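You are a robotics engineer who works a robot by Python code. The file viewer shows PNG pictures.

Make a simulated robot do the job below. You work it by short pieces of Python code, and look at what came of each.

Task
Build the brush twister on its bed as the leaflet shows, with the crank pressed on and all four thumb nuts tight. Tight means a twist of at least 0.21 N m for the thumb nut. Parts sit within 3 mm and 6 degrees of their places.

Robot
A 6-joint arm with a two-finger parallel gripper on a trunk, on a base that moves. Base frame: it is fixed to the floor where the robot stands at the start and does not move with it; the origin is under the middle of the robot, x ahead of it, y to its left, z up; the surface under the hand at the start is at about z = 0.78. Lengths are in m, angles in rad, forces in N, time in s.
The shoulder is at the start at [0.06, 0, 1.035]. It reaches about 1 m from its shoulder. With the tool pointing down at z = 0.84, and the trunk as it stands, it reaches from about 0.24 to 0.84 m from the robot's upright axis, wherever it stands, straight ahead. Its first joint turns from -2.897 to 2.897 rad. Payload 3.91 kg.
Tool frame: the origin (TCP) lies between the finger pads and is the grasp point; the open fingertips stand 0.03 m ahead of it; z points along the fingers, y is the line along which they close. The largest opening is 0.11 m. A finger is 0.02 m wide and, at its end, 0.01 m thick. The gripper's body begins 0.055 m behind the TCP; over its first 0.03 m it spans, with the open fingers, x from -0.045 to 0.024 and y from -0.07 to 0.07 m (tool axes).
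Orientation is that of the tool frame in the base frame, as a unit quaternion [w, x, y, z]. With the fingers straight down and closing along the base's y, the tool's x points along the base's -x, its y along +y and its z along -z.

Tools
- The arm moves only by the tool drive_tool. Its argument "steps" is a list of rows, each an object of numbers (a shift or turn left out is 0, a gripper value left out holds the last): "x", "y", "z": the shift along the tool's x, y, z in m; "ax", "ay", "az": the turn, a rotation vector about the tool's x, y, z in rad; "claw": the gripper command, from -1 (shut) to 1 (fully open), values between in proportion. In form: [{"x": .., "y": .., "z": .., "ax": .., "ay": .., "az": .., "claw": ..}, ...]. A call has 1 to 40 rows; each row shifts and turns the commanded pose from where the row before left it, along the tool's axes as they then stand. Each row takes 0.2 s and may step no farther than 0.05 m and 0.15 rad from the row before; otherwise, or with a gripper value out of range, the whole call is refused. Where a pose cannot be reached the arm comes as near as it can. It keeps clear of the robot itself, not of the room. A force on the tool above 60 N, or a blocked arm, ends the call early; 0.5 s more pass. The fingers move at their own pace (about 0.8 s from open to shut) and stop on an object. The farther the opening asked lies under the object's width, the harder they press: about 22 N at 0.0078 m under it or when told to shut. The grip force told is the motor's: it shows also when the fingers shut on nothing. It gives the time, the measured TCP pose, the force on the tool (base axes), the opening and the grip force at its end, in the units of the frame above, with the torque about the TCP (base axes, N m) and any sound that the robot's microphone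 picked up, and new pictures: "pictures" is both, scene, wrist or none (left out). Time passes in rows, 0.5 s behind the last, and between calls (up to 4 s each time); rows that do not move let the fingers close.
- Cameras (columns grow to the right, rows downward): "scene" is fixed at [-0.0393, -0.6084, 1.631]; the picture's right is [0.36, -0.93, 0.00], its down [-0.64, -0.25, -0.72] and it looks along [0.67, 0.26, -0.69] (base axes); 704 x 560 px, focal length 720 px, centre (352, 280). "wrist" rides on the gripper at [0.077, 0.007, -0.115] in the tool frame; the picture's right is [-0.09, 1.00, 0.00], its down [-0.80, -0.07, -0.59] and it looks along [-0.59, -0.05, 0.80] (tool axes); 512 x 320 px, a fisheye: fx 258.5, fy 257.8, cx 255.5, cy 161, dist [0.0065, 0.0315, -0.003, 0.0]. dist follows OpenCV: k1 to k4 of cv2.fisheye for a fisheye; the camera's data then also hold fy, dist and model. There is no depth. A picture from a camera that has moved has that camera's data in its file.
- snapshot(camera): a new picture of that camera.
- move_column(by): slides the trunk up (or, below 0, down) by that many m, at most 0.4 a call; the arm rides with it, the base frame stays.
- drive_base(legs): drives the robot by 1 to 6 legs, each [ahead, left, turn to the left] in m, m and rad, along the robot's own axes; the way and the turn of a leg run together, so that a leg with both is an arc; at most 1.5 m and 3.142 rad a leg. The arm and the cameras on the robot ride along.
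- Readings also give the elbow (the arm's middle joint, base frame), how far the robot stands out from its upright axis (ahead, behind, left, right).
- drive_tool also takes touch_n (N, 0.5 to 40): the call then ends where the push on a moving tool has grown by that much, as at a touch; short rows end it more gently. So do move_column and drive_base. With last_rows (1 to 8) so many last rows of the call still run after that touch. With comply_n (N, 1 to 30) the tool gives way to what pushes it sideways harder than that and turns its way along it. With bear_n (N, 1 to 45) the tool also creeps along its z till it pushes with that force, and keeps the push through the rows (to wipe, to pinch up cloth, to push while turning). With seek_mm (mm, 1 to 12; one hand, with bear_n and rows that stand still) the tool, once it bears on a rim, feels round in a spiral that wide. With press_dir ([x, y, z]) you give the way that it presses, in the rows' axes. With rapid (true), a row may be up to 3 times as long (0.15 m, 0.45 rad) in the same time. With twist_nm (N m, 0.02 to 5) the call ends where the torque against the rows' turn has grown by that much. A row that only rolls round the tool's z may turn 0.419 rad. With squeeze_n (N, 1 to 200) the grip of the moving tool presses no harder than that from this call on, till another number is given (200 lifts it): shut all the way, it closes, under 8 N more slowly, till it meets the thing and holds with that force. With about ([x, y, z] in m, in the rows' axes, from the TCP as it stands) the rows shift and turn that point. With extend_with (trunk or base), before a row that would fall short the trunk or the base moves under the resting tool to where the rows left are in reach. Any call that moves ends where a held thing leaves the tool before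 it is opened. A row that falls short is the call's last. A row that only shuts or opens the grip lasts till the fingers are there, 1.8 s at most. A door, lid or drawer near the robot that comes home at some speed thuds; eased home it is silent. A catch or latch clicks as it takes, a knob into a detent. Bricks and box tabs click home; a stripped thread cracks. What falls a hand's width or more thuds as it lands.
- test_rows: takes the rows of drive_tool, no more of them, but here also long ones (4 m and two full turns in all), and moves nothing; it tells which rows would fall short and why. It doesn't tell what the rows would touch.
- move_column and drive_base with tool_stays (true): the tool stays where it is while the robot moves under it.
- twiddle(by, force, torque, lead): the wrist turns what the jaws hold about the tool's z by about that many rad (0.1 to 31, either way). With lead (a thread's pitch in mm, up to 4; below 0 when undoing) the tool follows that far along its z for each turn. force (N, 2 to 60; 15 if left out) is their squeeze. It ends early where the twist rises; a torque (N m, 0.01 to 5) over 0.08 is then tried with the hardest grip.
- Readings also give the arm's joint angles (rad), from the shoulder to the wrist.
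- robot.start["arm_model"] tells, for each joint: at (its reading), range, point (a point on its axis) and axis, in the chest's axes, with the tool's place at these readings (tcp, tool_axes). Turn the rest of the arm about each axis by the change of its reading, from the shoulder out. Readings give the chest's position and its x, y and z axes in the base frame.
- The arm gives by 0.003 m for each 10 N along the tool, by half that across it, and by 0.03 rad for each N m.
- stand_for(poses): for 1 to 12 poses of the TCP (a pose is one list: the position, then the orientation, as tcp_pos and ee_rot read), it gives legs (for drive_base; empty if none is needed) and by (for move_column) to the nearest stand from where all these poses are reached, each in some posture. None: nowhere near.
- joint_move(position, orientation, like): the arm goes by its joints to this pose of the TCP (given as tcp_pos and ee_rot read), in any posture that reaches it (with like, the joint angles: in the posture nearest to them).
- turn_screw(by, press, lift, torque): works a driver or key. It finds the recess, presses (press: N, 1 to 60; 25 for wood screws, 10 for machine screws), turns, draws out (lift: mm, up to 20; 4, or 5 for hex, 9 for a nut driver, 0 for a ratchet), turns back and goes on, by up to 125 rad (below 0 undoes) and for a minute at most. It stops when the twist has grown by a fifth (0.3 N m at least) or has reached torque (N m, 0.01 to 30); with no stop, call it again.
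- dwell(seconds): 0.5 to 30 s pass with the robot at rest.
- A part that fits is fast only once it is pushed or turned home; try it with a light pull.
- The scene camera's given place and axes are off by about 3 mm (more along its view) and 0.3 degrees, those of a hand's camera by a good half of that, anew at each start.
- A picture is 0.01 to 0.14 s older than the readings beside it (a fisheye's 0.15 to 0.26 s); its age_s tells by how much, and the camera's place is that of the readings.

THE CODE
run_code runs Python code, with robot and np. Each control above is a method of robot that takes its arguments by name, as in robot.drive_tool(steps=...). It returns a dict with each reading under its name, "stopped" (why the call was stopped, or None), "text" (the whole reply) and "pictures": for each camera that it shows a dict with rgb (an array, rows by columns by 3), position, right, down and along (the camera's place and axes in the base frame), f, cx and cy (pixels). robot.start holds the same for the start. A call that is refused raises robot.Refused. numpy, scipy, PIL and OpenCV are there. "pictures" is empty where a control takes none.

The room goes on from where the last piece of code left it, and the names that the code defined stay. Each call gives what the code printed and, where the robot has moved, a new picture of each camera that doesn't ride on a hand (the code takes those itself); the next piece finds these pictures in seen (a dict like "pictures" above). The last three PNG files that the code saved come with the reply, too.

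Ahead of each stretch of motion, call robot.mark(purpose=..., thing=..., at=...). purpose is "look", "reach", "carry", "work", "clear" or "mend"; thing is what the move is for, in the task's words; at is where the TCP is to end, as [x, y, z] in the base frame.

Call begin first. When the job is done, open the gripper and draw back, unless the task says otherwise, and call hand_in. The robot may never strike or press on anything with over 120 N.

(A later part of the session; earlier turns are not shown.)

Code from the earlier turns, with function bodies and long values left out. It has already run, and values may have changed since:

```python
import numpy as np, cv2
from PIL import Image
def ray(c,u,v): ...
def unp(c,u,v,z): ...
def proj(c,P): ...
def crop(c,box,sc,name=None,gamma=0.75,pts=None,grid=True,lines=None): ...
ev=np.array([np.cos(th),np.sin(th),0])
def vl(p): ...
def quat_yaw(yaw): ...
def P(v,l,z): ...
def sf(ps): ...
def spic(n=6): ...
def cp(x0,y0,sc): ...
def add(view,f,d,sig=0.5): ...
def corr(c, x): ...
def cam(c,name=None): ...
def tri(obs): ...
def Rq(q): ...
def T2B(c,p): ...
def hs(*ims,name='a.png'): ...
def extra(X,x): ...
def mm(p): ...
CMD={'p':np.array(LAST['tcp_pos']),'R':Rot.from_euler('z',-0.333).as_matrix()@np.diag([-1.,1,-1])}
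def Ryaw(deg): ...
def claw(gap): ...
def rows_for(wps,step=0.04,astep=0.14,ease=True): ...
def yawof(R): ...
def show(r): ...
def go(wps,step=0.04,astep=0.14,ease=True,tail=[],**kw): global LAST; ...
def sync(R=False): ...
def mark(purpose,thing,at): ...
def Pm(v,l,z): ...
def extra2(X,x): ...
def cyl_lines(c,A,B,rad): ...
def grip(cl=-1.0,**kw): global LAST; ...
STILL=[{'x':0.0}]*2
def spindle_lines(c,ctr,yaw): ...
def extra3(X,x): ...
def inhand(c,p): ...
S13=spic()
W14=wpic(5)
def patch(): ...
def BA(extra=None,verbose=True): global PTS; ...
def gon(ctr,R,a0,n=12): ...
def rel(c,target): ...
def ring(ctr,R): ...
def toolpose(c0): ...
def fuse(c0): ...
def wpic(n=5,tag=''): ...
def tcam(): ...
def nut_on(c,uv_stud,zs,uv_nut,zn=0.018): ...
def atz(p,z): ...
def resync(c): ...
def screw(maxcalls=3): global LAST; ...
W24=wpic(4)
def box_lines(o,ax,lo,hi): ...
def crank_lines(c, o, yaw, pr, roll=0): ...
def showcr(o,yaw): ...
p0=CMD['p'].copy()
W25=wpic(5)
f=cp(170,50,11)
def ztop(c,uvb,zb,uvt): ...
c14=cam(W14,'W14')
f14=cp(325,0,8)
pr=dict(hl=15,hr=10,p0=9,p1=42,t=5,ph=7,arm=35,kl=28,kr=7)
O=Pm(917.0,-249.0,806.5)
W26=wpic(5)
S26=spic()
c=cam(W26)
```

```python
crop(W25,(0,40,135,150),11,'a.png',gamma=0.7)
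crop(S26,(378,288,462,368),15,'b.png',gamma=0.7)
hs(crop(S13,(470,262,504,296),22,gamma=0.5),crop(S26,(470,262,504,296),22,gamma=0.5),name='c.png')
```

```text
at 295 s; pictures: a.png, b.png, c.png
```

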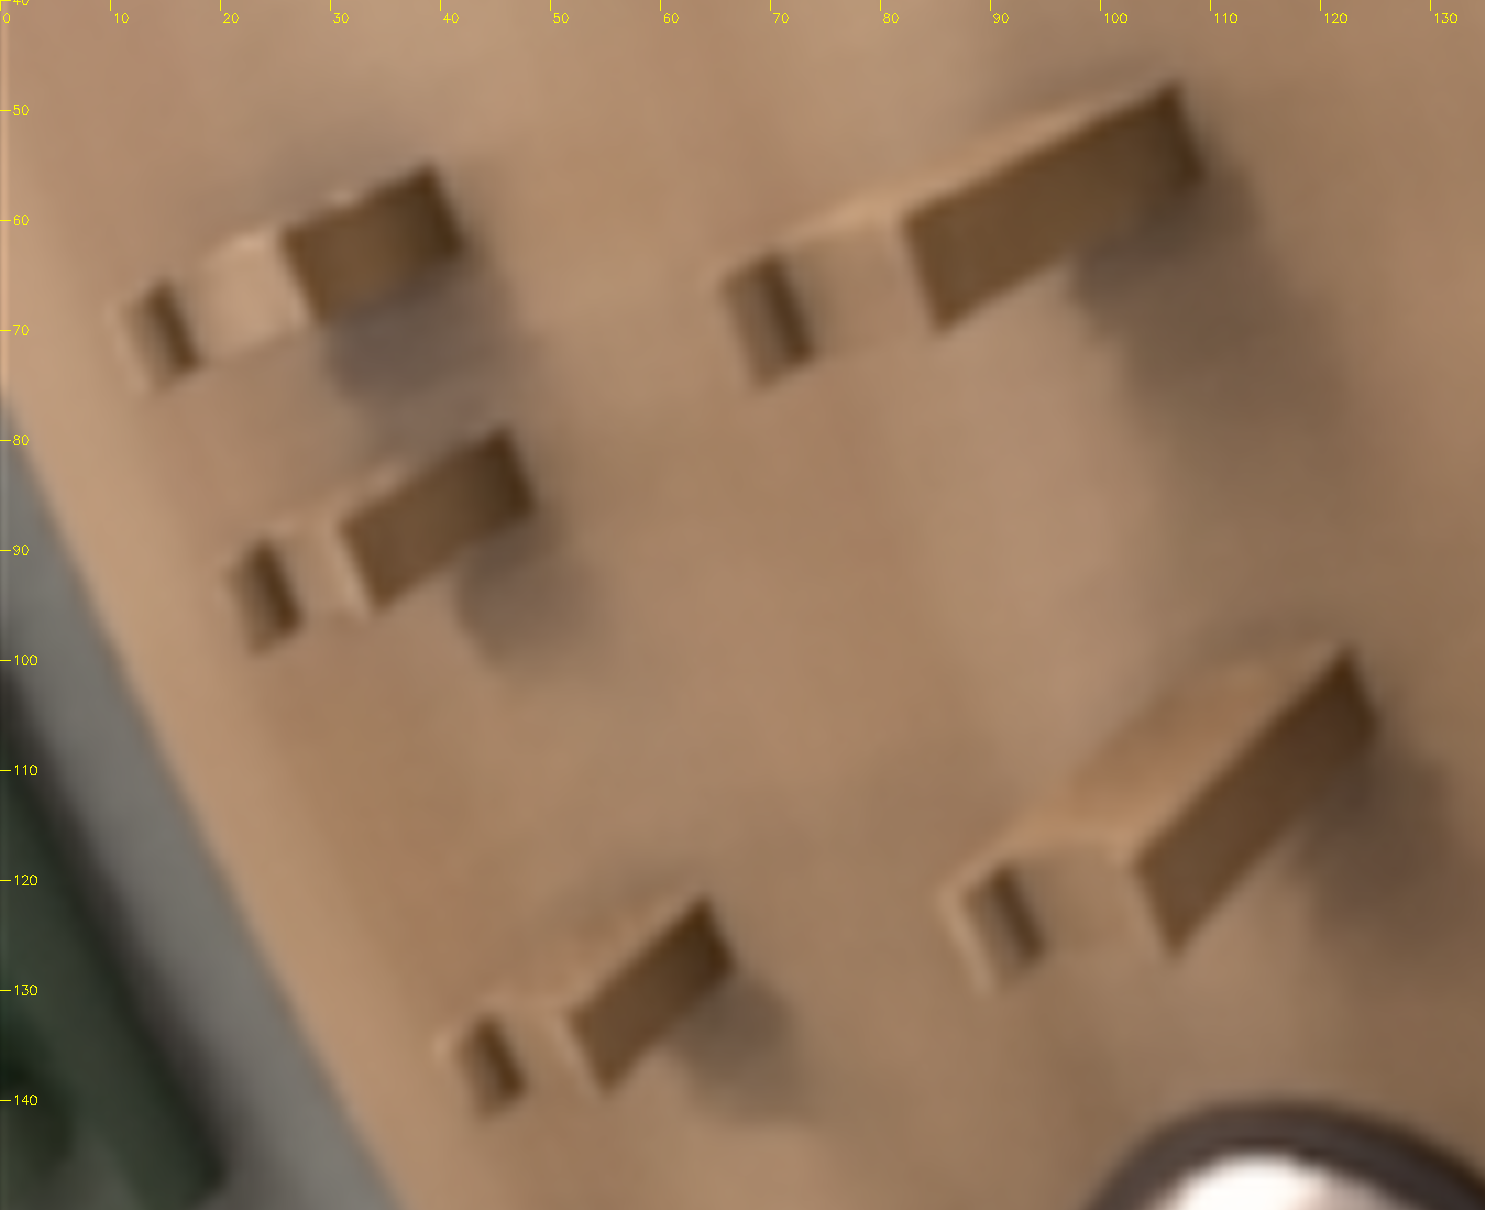

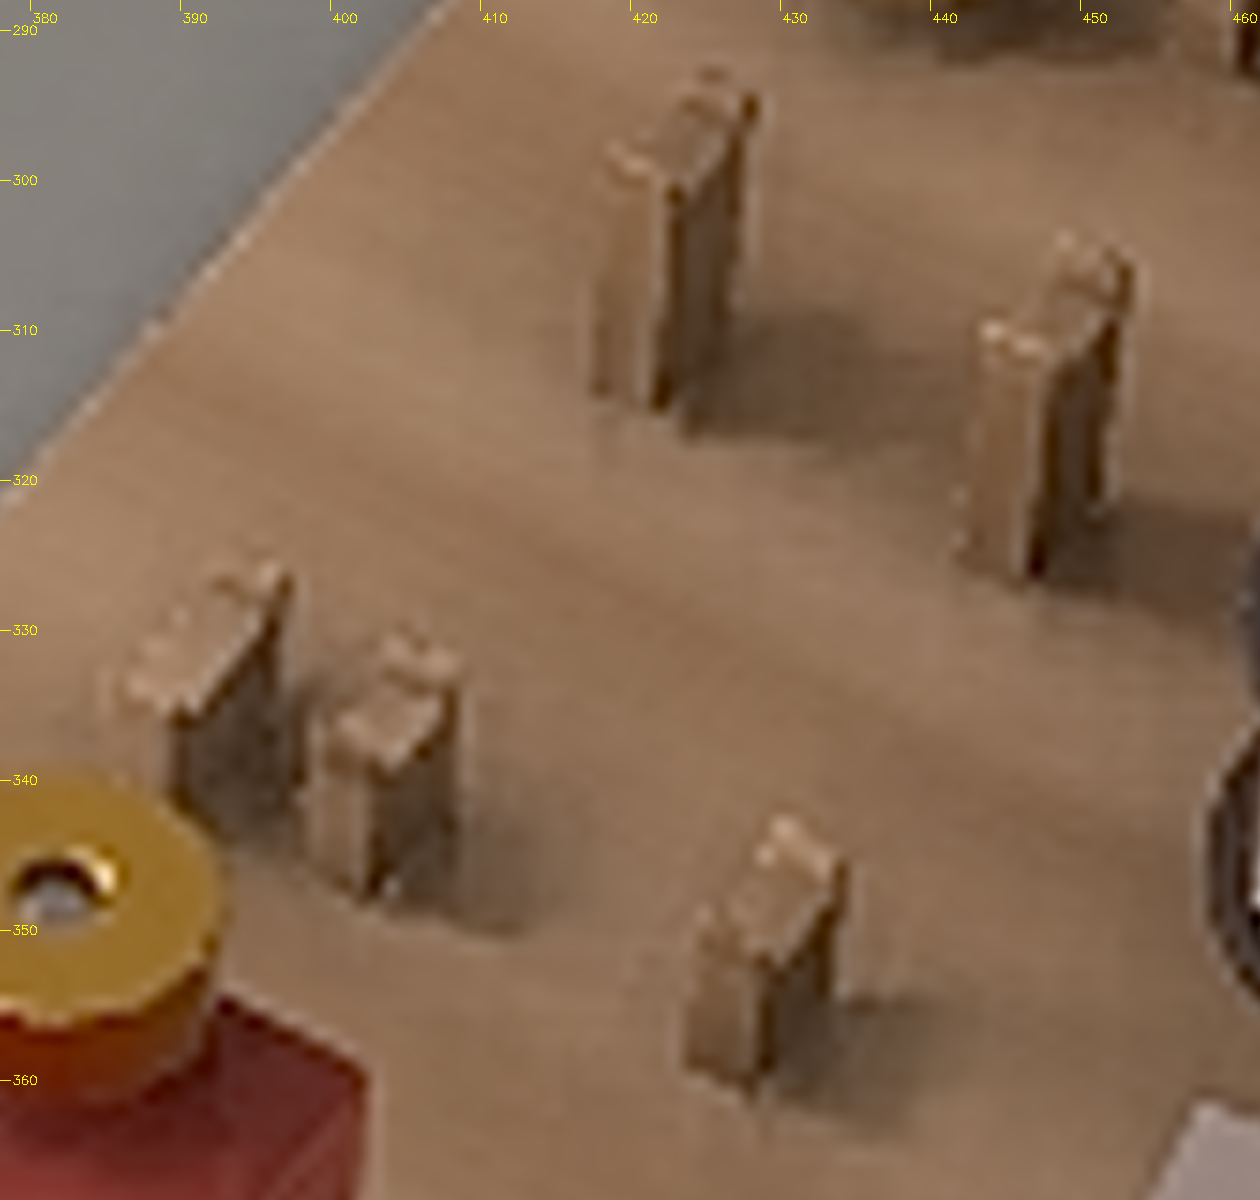

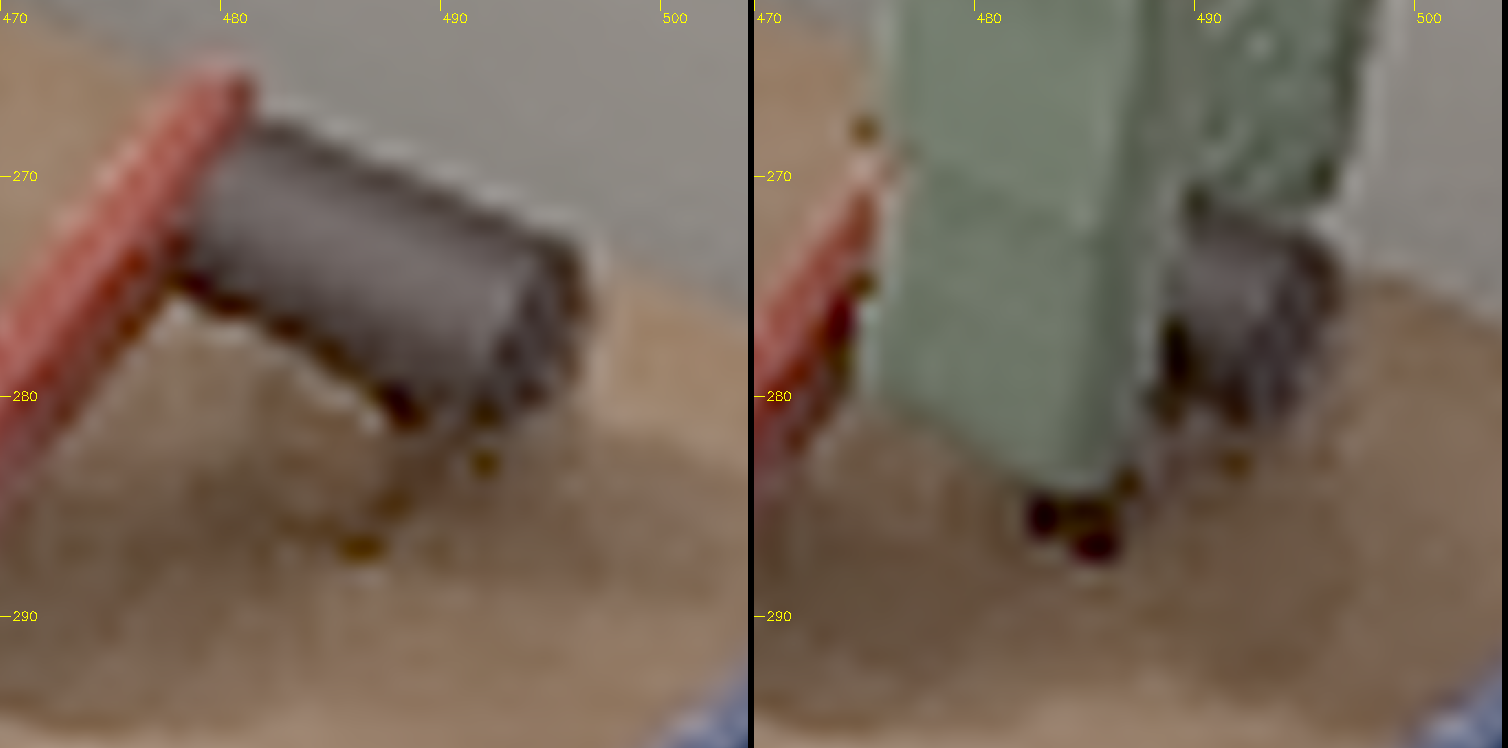

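```python
p=CMD['p']+Pm(0.3,1.2,0.65)
r=go([(p,None,None)],tail=[{'x':0.0},{'claw':-1.0}])
W27=wpic(5); c=cam(W27); print(mm(c['tcp']))
crop(c,(160,60,300,170),10,'b.png',lines=crank_lines(c,O,1.5,pr))
```

```text
t 296.6 stop: None | tcp [ 952.2 -262.6  833.6] cmd [ 952.5 -263.   833.4] yaw -88.32 tilt [0.16 0.02] F [1.  0.7 1.1] T [-0.02  0.01  0.04] gap 0.0228 gf 22.2
   > mean force: [0.4, -0.11, 0.02]
   > joints allow a turn about the tool's z of: [1.222, -4.538]
[ 952.9 -262.6  833.6]
at 297 s; pictures: scene, b.png
```

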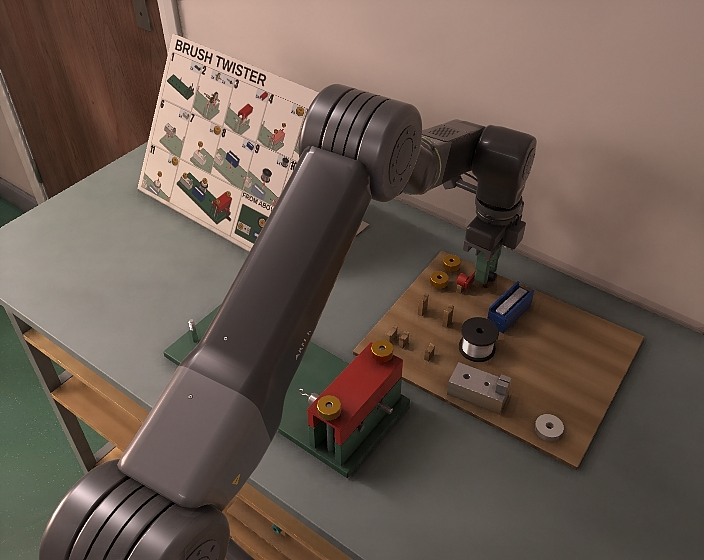

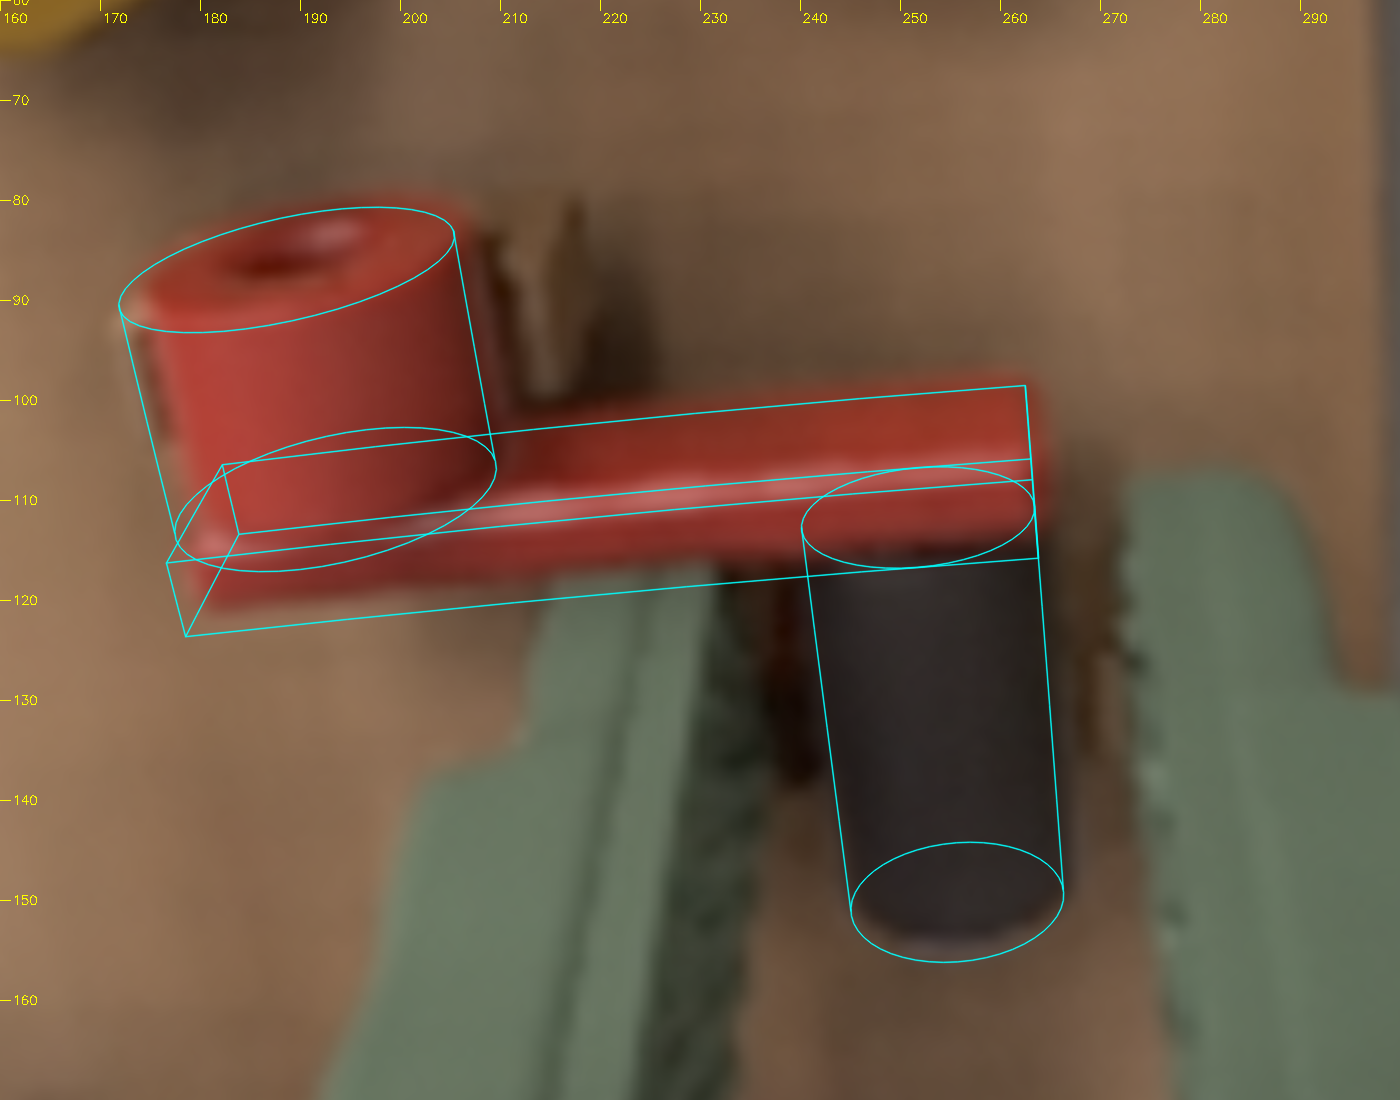

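```python
c=cam(W25); f=cp(0,40,11)
for nm,b,t in [('wheel L',(1180,80),(900,215)),('wheel L2',(1208,178),(940,333)),('wheel R',(1352,646),(1132,862)),('wheel R2',(1378,722),(1172,957)),('chuck',(433,162),(278,232)),('chuck2',(464,243),(313,325)),('spL',(510,426),(337,522)),('spR',(706,895),(563,1018))]:
    print(nm,[mm(x) for x in ztop(c,f(*b),0.7866,f(*t))])
hs(crop(W26,(195,65,290,150),9,gamma=0.5),crop(W14,(410,60,460,110),14,gamma=0.5))
hs(crop(W25,(175,55,285,130),9,gamma=0.5),crop(W14,(445,20,495,70),14,gamma=0.5),name='b.png')
```

```text
wheel L [array([ 838.4, -212.1,  786.6]), array([ 838.4, -211.9,  822.8])]
wheel L2 [array([ 838.7, -219.7,  786.6]), array([ 838.7, -219.8,  822.7])]
wheel R [array([ 839.7, -257.8,  786.6]), array([ 839.7, -257.7,  822.6])]
wheel R2 [array([ 840. , -264.4,  786.6]), array([ 840.4, -264.9,  823. ])]
chuck [array([ 764.9, -201.9,  786.6]), array([ 764.9, -201.9,  805.2])]
chuck2 [array([ 765.4, -209.1,  786.6]), array([ 765.4, -209.6,  805.5])]
spL [array([ 763.3, -225.1,  786.6]), array([ 763.2, -224.5,  808.5])]
spR [array([ 764.5, -270.5,  786.6]), array([ 764.3, -270.1,  808.4])]
at 297 s; pictures: a.png, b.png
```

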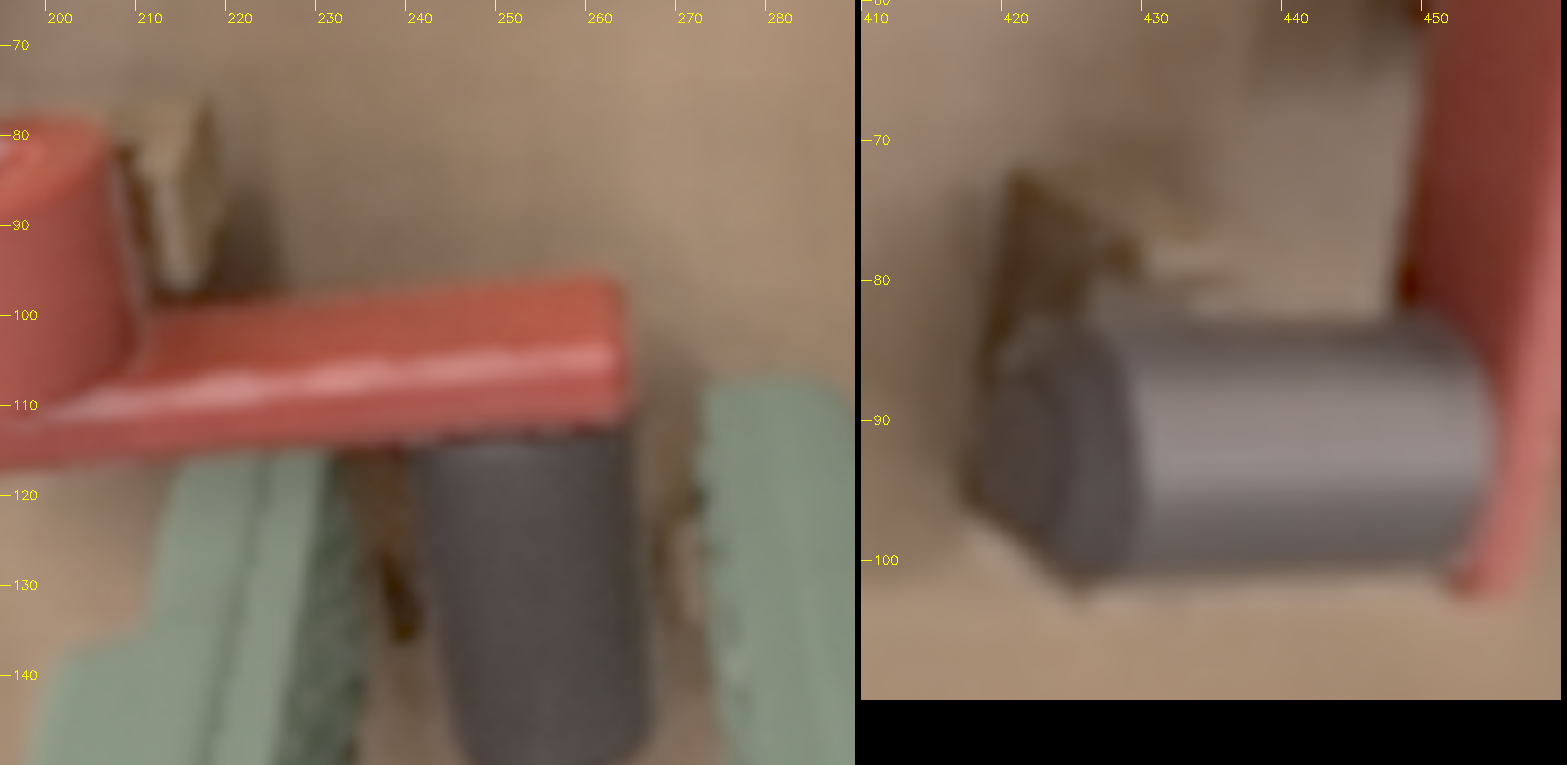

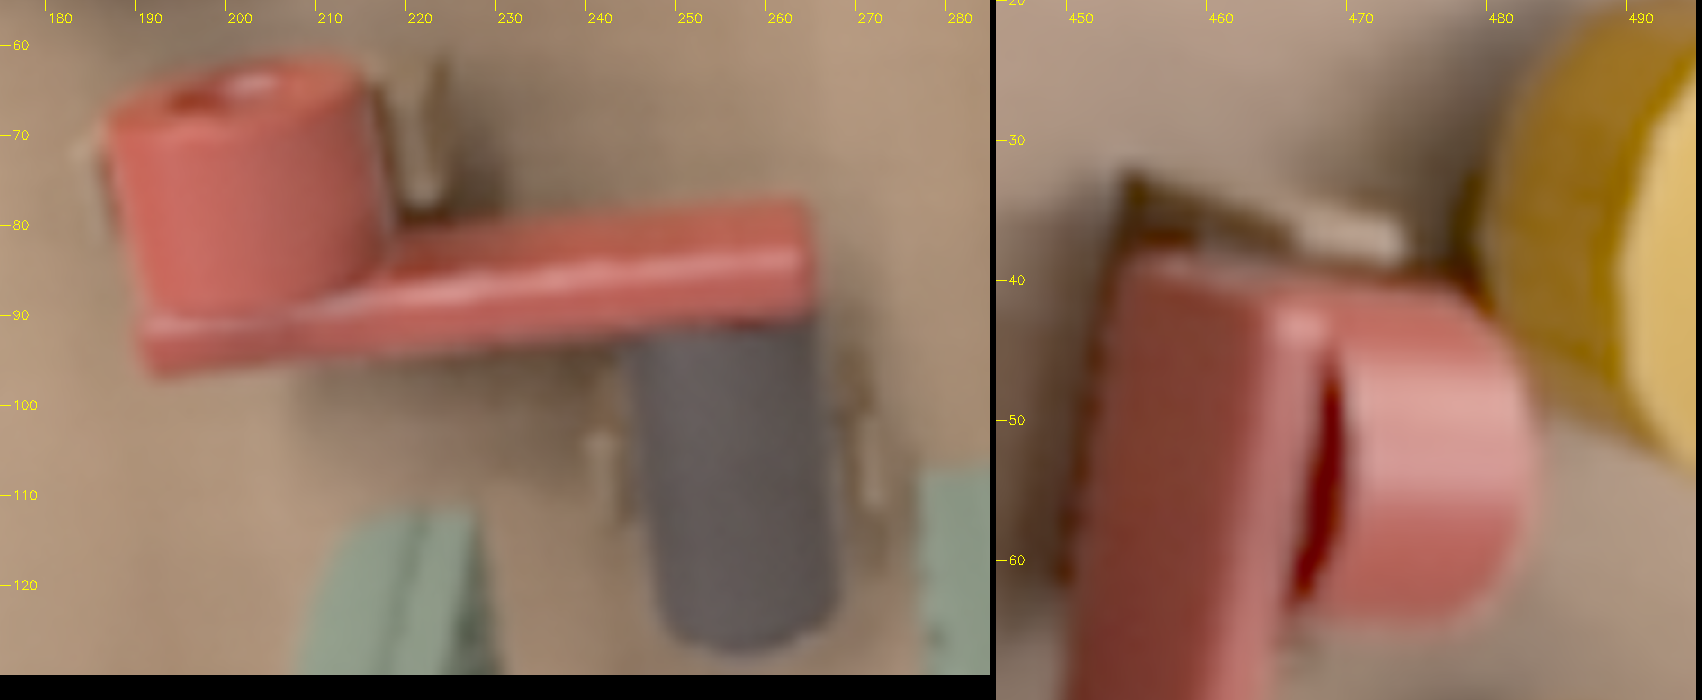

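```python
mark('mend','crank',Pm(952.5,-263.2,835))
r=grip(claw(0.027))
p=CMD['p'].copy()
r=go([(p+Pm(0,-0.3,4.0),None,None)],tail=[{'x':0.0},{'claw':claw(0.0175)}])
r=go([(p+Pm(0,-0.3,-1),None,None)],step=0.001,touch_n=2)
```

```text
t 297.4 stop: None | tcp [ 952.6 -263.4  833. ] cmd [ 952.5 -263.   833.4] yaw -88.32 tilt [0.07 0.09] F [-0.4 -0.8 -0.2] T [-0.01 -0.02  0.  ] gap 0.0265 gf 0.1
   > mean force: [-0.22, 0.62, -0.07]
   > joints allow a turn about the tool's z of: [1.222, -4.538]
t 298.6 stop: None | tcp [ 951.7 -262.8  836.3] cmd [ 952.5 -263.3  837.4] yaw -88.32 tilt [0.07 0.09] F [-0.3  0.  -0.6] T [-0.02  0.03 -0.02] gap 0.0178 gf 0.0
   > mean force: [-0.04, 0.04, 0.17]
   > joints allow a turn about the tool's z of: [1.222, -4.538]
t 300.4 stop: stopped in row 5: the force on the tool changed by as much as was asked; the commanded pose now lies on the row's line, as far along as the tool got | tcp [ 952.8 -262.3  833. ] cmd [ 952.5 -263.3  832.4] yaw -88.32 tilt [0.07 0.09] F [ 0.1 -0.5  0.7] T [ 0.    0.02 -0.02] gap 0.0178 gf 0.0
   > joints allow a turn about the tool's z of: [1.222, -4.538]
   > stopped in row 5: the force on the tool changed by as much as was asked; the commanded pose now lies on the row's line, as far along as the tool got
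at 300 s; pictures: scene
```

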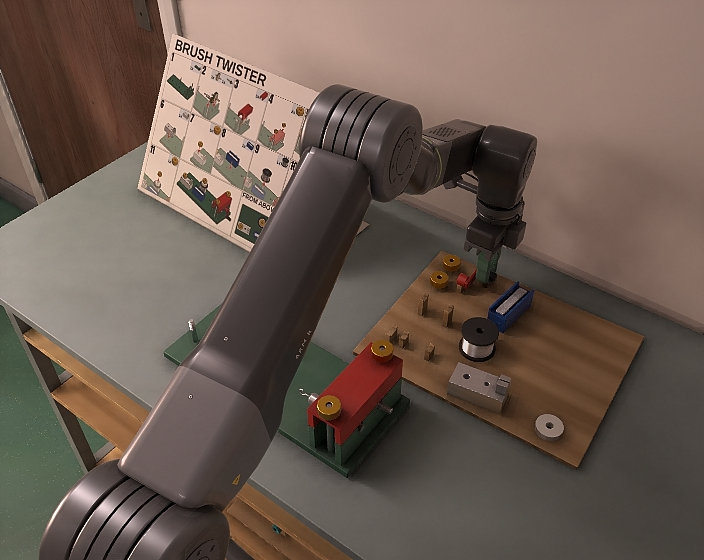

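```python
CMD['p']=Pm(952.4,-262.9,833.4)
r=go([(CMD['p']+Pm(0,0.2,0.5),None,None)],tail=[{'x':0.0},{'claw':-1.0}])
W28=wpic(5); c=cam(W28); print(mm(c['tcp']))
crop(c,(160,60,300,170),10,'b.png',lines=crank_lines(c,O,1.5,pr))
```

```text
t 301.4 stop: None | tcp [ 953.2 -262.3  833.3] cmd [ 952.4 -262.7  833.9] yaw -88.24 tilt [0. 0.] F [0.5 0.1 0.1] T [0.02 0.05 0.01] gap 0.0146 gf 22.1
   > mean force: [0.19, 0.41, -0.13]
   > joints allow a turn about the tool's z of: [1.222, -4.538]
[ 953.2 -263.   834.1]
at 301 s; pictures: scene, b.png
```

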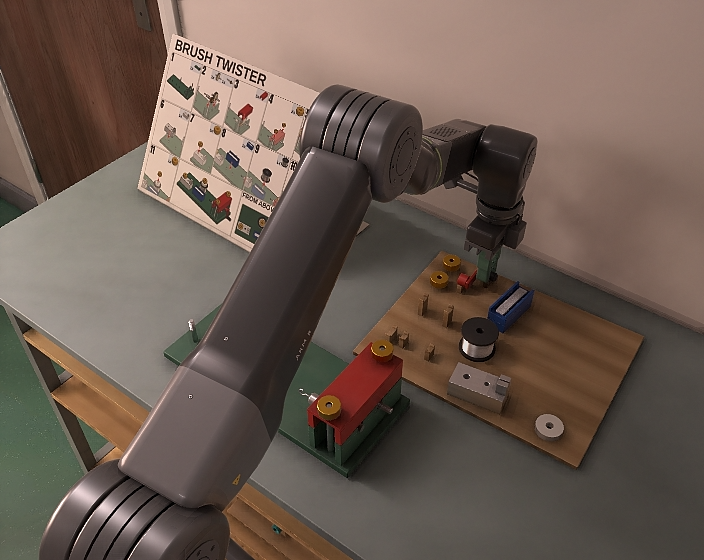

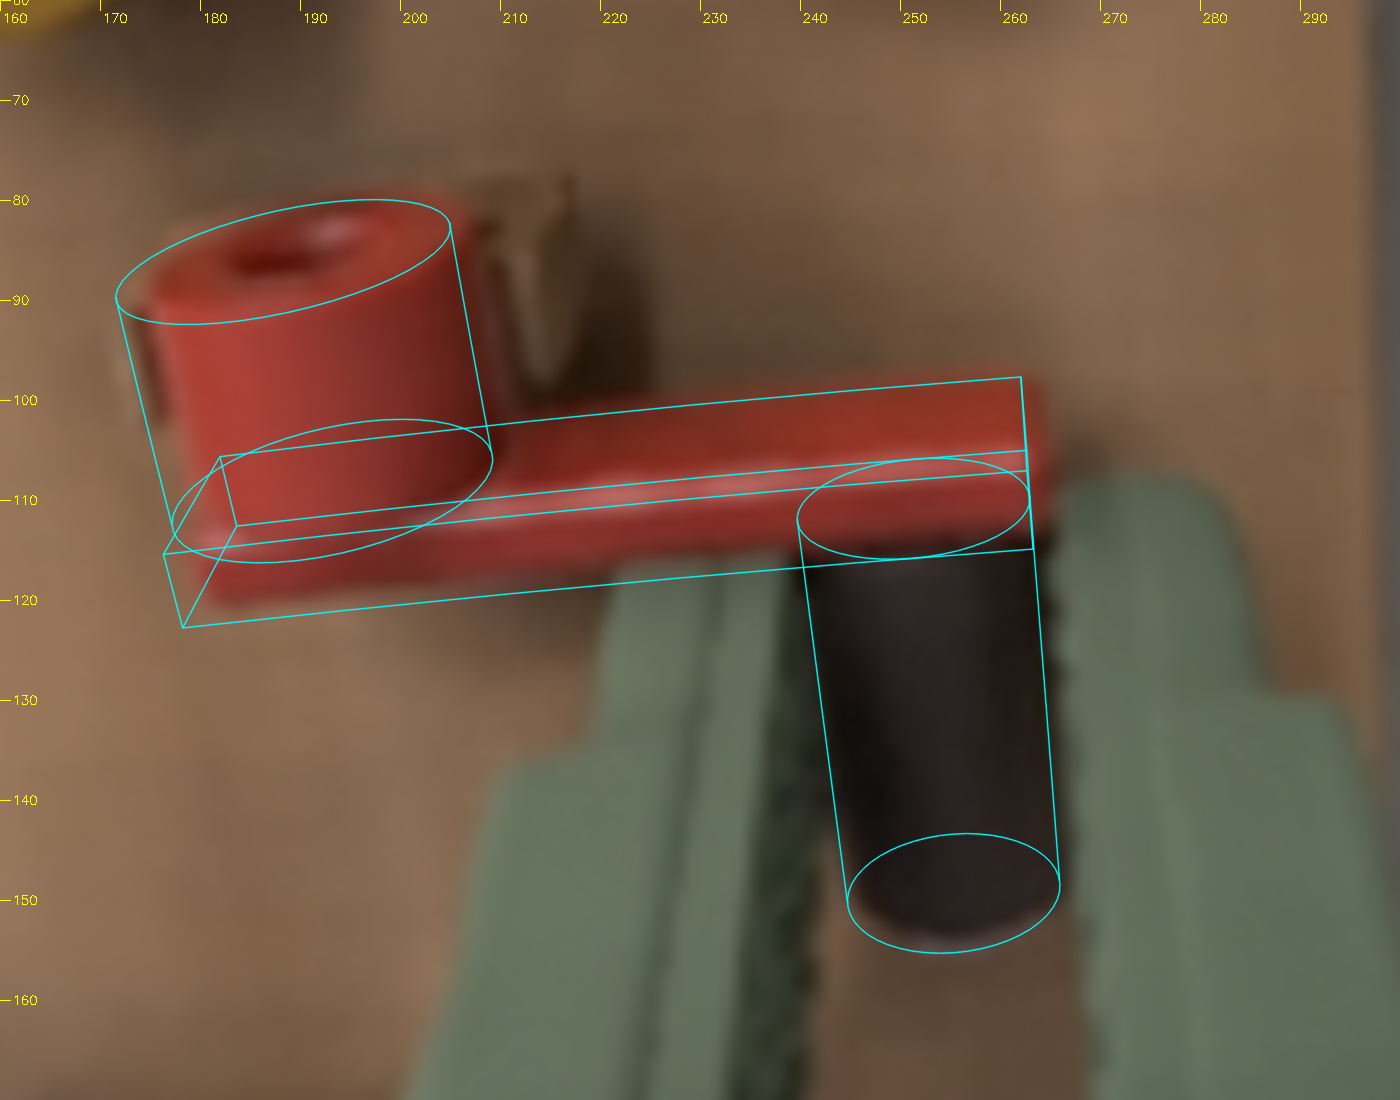

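```python
mark('carry','crank',Pm(646,-318,864))
p=CMD['p'].copy()
r=go([(p+Pm(0,0,12),None,None),(Pm(945,-266,868),None,None),(Pm(895,-288,890),None,None),(Pm(770,-340,892),Ryaw(-89.7),None),(Pm(680,-344,874),Ryaw(-90.35),None),(Pm(646,-340,864),None,None)],step=0.044,tail=STILL)
W29=wpic(6); S29=spic(12); c=cam(W29); print(mm(c['tcp']))
crop(c,(0,0,512,200),3,'a.png')
crop(c,(140,30,290,165),10,'b.png',gamma=0.7)
crop(cam(S29),(365,380,445,440),18,'c.png',gamma=0.6)
```

```text
t 304.5 stop: None | tcp [ 644.7 -340.6  864.1] cmd [ 646. -340.  864.] yaw -89.95 tilt [-0.05 -0.25] F [ 0.2 -1.1 -0.3] T [-0.01 -0.   -0.03] gap 0.0146 gf 22.2
   > mean force: [-0.07, 0.38, -0.31]
   > joints allow a turn about the tool's z of: [1.396, -4.538]
[ 646.  -340.3  864.7]
at 305 s; pictures: scene, a.png, b.png, c.png
```

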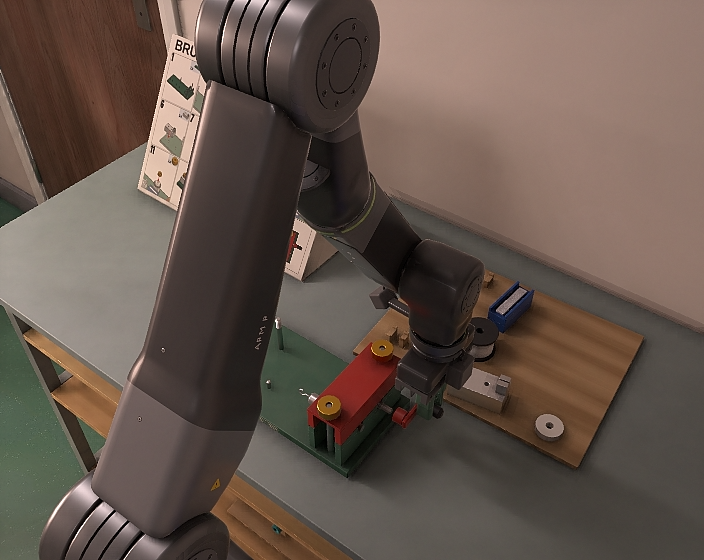

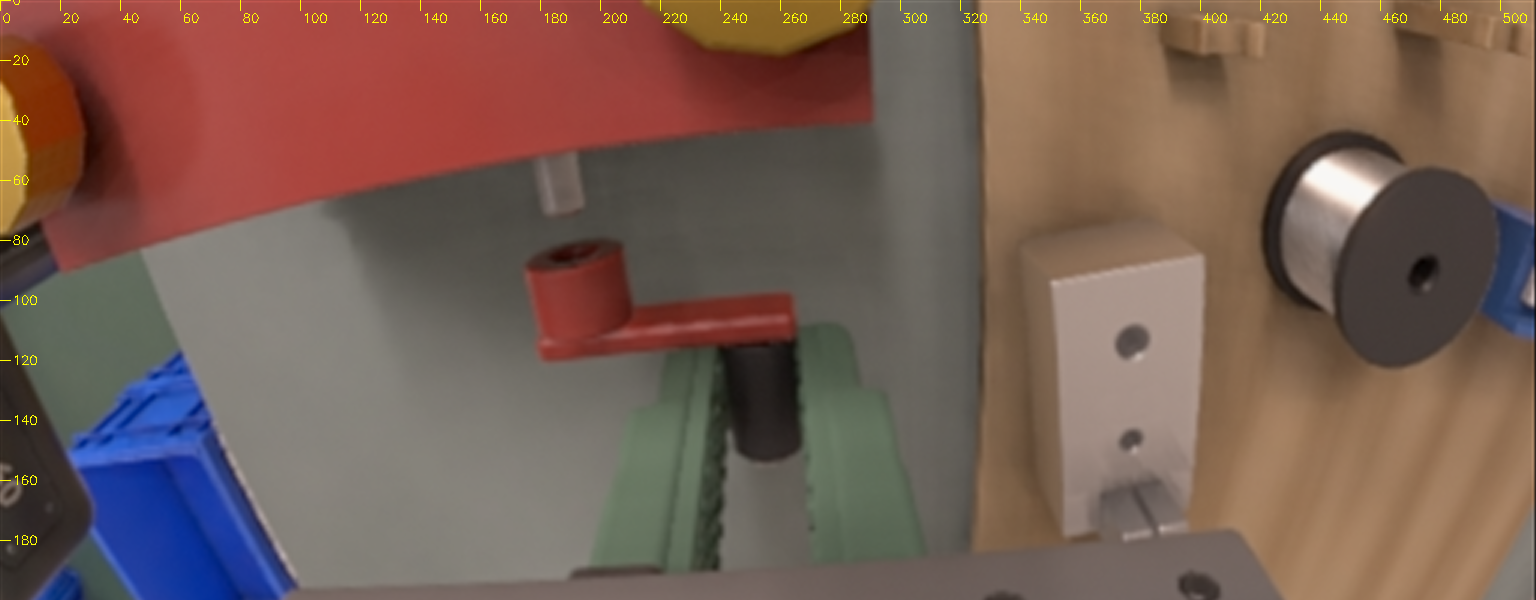

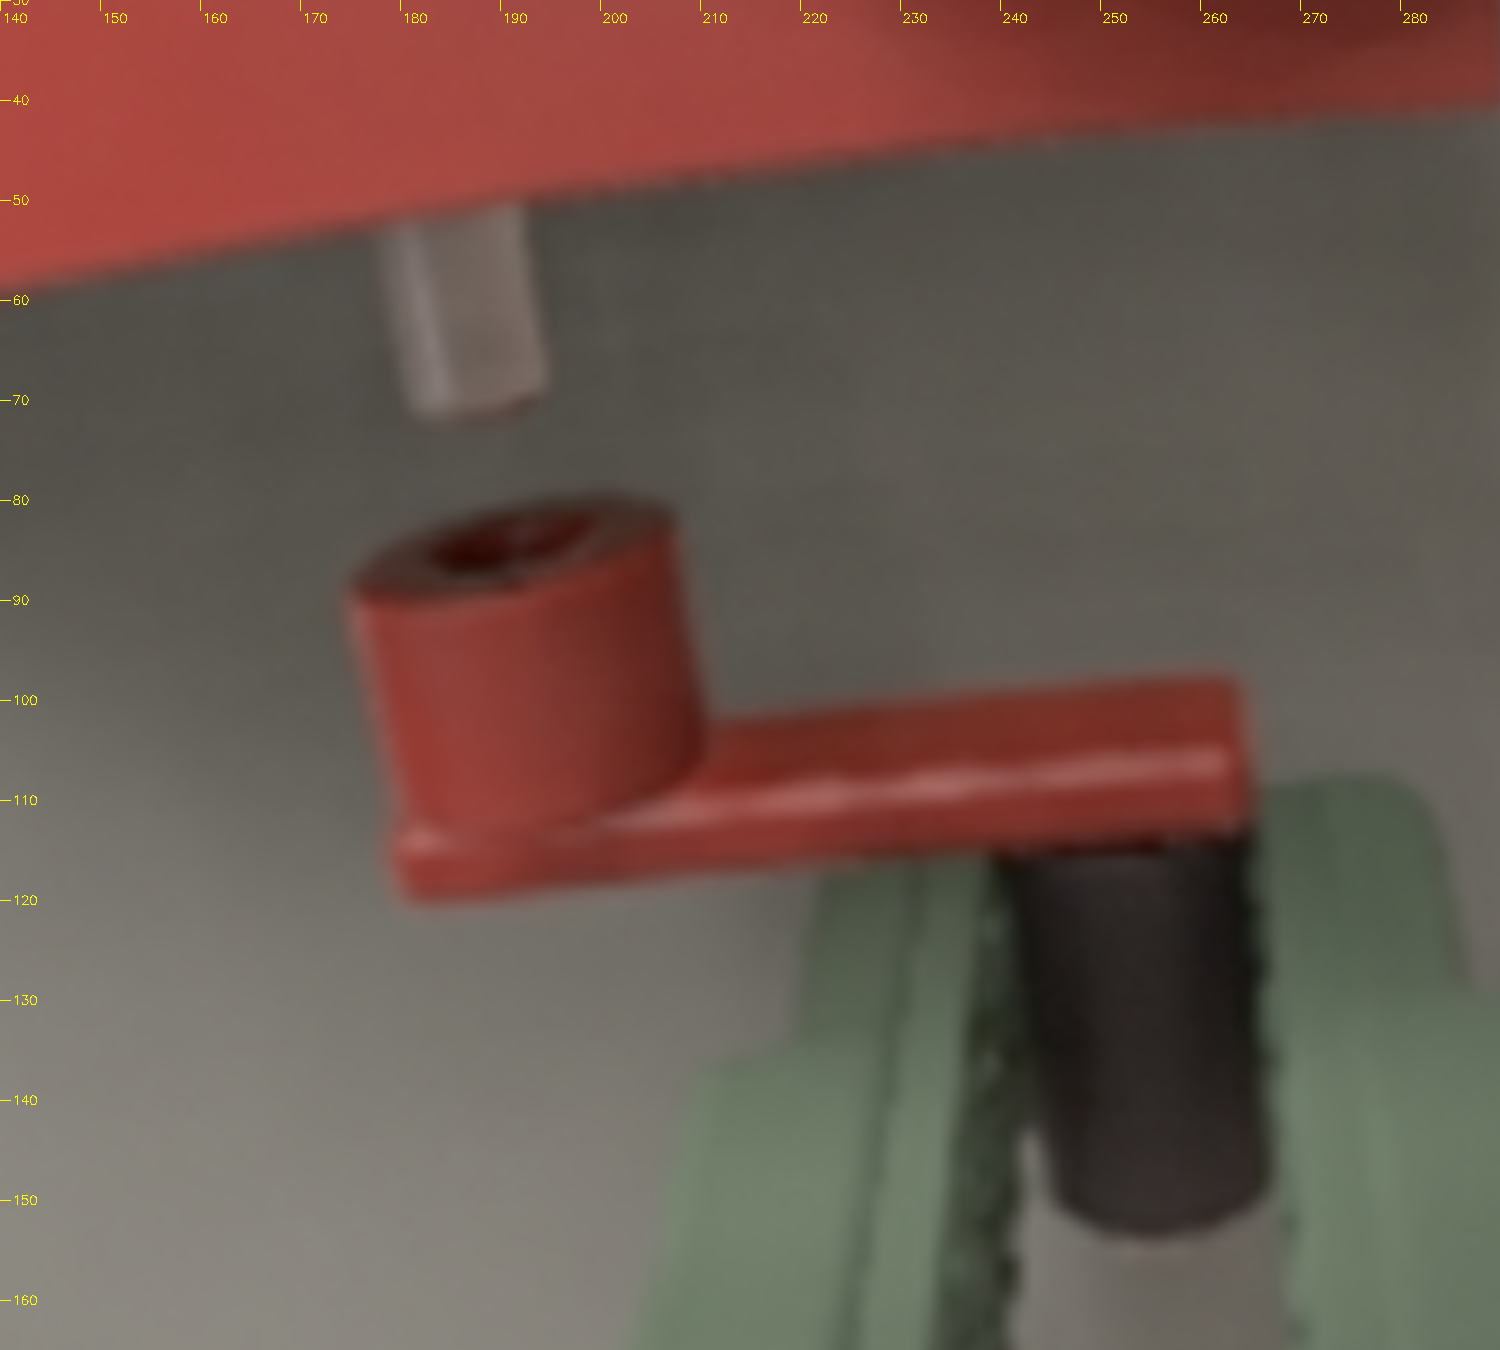

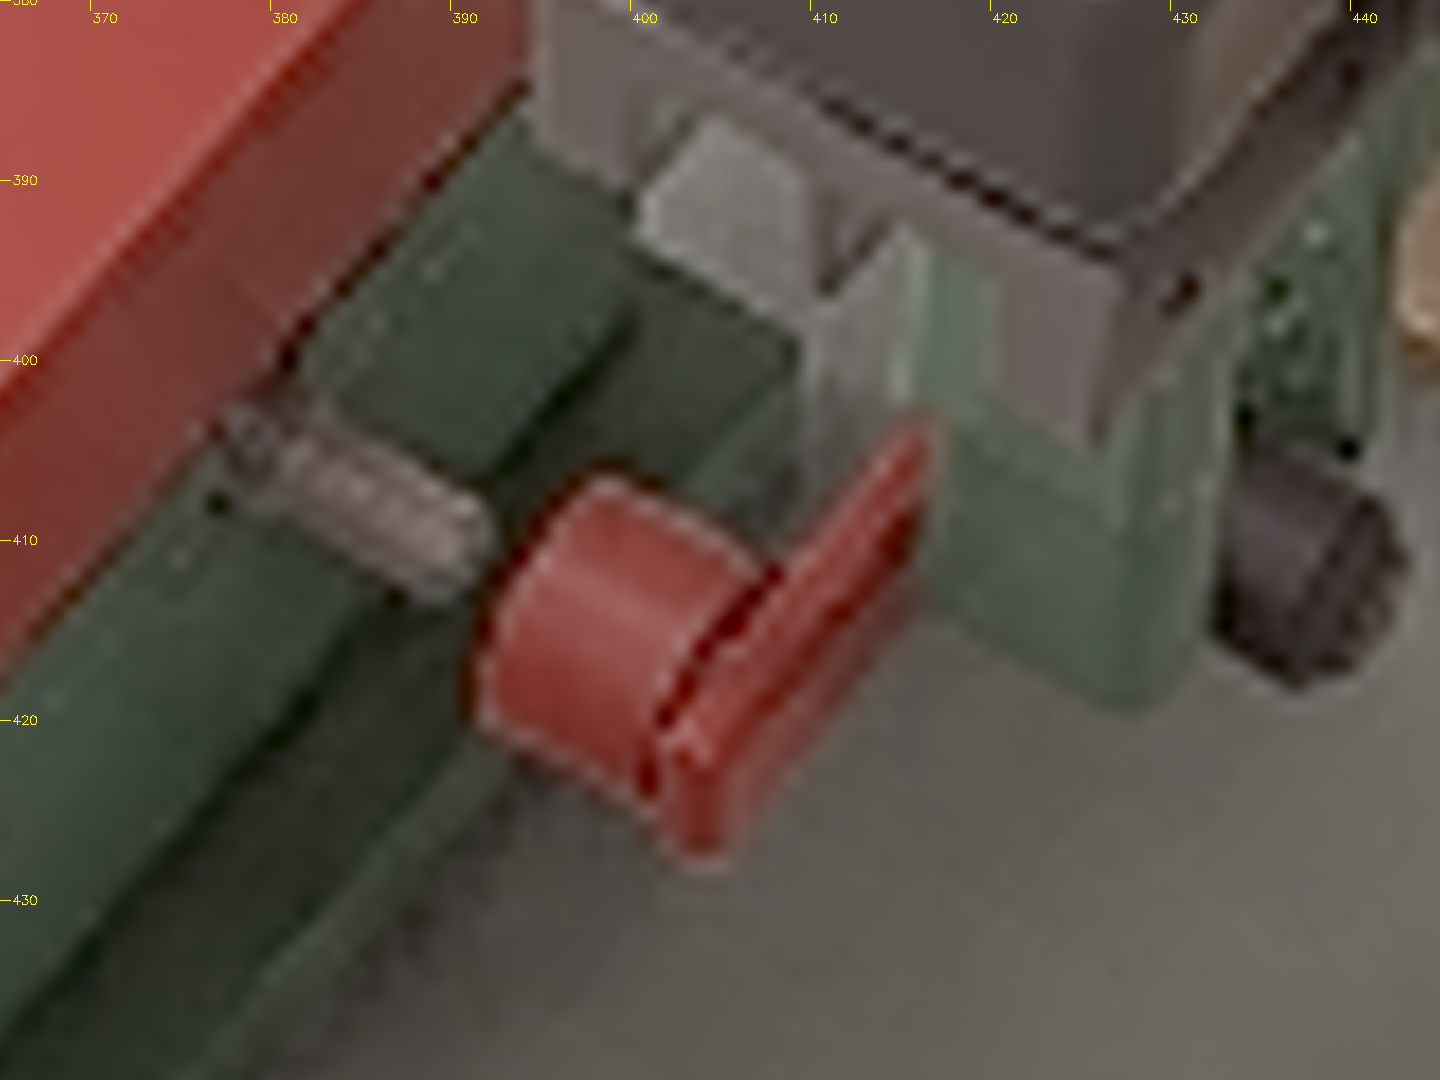

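```python
from scipy.ndimage import map_coordinates, gaussian_filter1d
import matplotlib; matplotlib.use('Agg')
```

```text
Traceback (most recent call last):
  File "code68", line 3, in <module>
    import matplotlib; matplotlib.use('Agg')
    ^^^^^^^^^^^^^^^^^
ModuleNotFoundError: No module named 'matplotlib'
at 305 s; pictures: none, as the robot has not moved
```

```python
from scipy.ndimage import map_coordinates, gaussian_filter1d
def profile(c,A,B,half):
    ax=(B-A)/np.linalg.norm(B-A); n=np.cross(ax,(A+B)/2-c['position']); n/=np.linalg.norm(n)
    s=np.arange(-half,half+1e-9,0.0001); t=np.linspace(0,1,25)
    Pq=A+t[:,None,None]*(B-A)+s[None,:,None]*n; uv=proj(c,Pq)
    pf=np.stack([map_coordinates(c['rgb'][...,k].astype(float),[uv[...,1],uv[...,0]],order=3).mean(0) for k in range(3)],1)
    return s,pf,n
def edges(c,A,B,R,win=0.002,lum=False):
    s,pf,n=profile(c,A,B,R+0.005)
    g=gaussian_filter1d(pf,2,axis=0,order=1); g=np.abs(g@[.3,.59,.11]) if lum else np.linalg.norm(g,axis=1)
    e=[s[m][np.argmax(g[m])] for m in (np.abs(s+R)<win,np.abs(s-R)<win)]
    return np.array(e),n,(s,pf)
def plot(pfs,name):
    im=np.full((300*len(pfs),1400,3),255,np.uint8)
    for i,(s,pf) in enumerate(pfs):
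        for x in range(-15,16): cv2.line(im,(700+x*45,300*i),(700+x*45,300*i+295),(200,200,200) if x%5 else (120,120,120),1)
        for k,col in enumerate([(255,0,0),(0,160,0),(0,0,255)]):
            cv2.polylines(im,[np.stack([700+s*45e3,300*i+290-pf[:,k]*280/pf.max()],1).astype(np.int32)],False,col,2)
    Image.fromarray(im).save(name)
cw=cam(W29); cs=cam(S29); pfs=[]; res={}
for nm,A,B,R in [('shaft',Pm(611,-293,836.5),Pm(611,-299.5,836.5),0.004),('hub',Pm(611,-314,836.5),Pm(611,-321,836.5),0.010)]:
    M=[];b=[]
    for c_ in (cw,cs):
        e,n,pf=edges(c_,A,B,R); pfs.append(pf); print(nm,(e*1e3).round(2),vl(n).round(2)); M.append([n@ev,n[2]]); b.append(e.mean())
    res[nm]=np.array([611,836.5])+np.linalg.solve(M,b)*1e3; print(nm,res[nm].round(2))
plot(pfs,'a.png')
f=cp(140,30,10); print('tip',mm(unp(cw,*f(480,408),0.8365)),'face',mm(unp(cw,*f(513,550),0.8365)))
```

```text
shaft [-3.3  4.7] [ 0.96  0.   -0.29]
shaft [-3.9  4.3] [0.85 0.   0.53]
shaft [611.57 835.96]
hub [-9.5 10.2] [ 0.96  0.   -0.29]
hub [-9.3 11.2] [0.85 0.   0.53]
hub [611.61 837.32]
tip [ 611.6 -301.5  836.5] face [ 611.8 -310.4  836.5]
at 305 s; pictures: a.png
```

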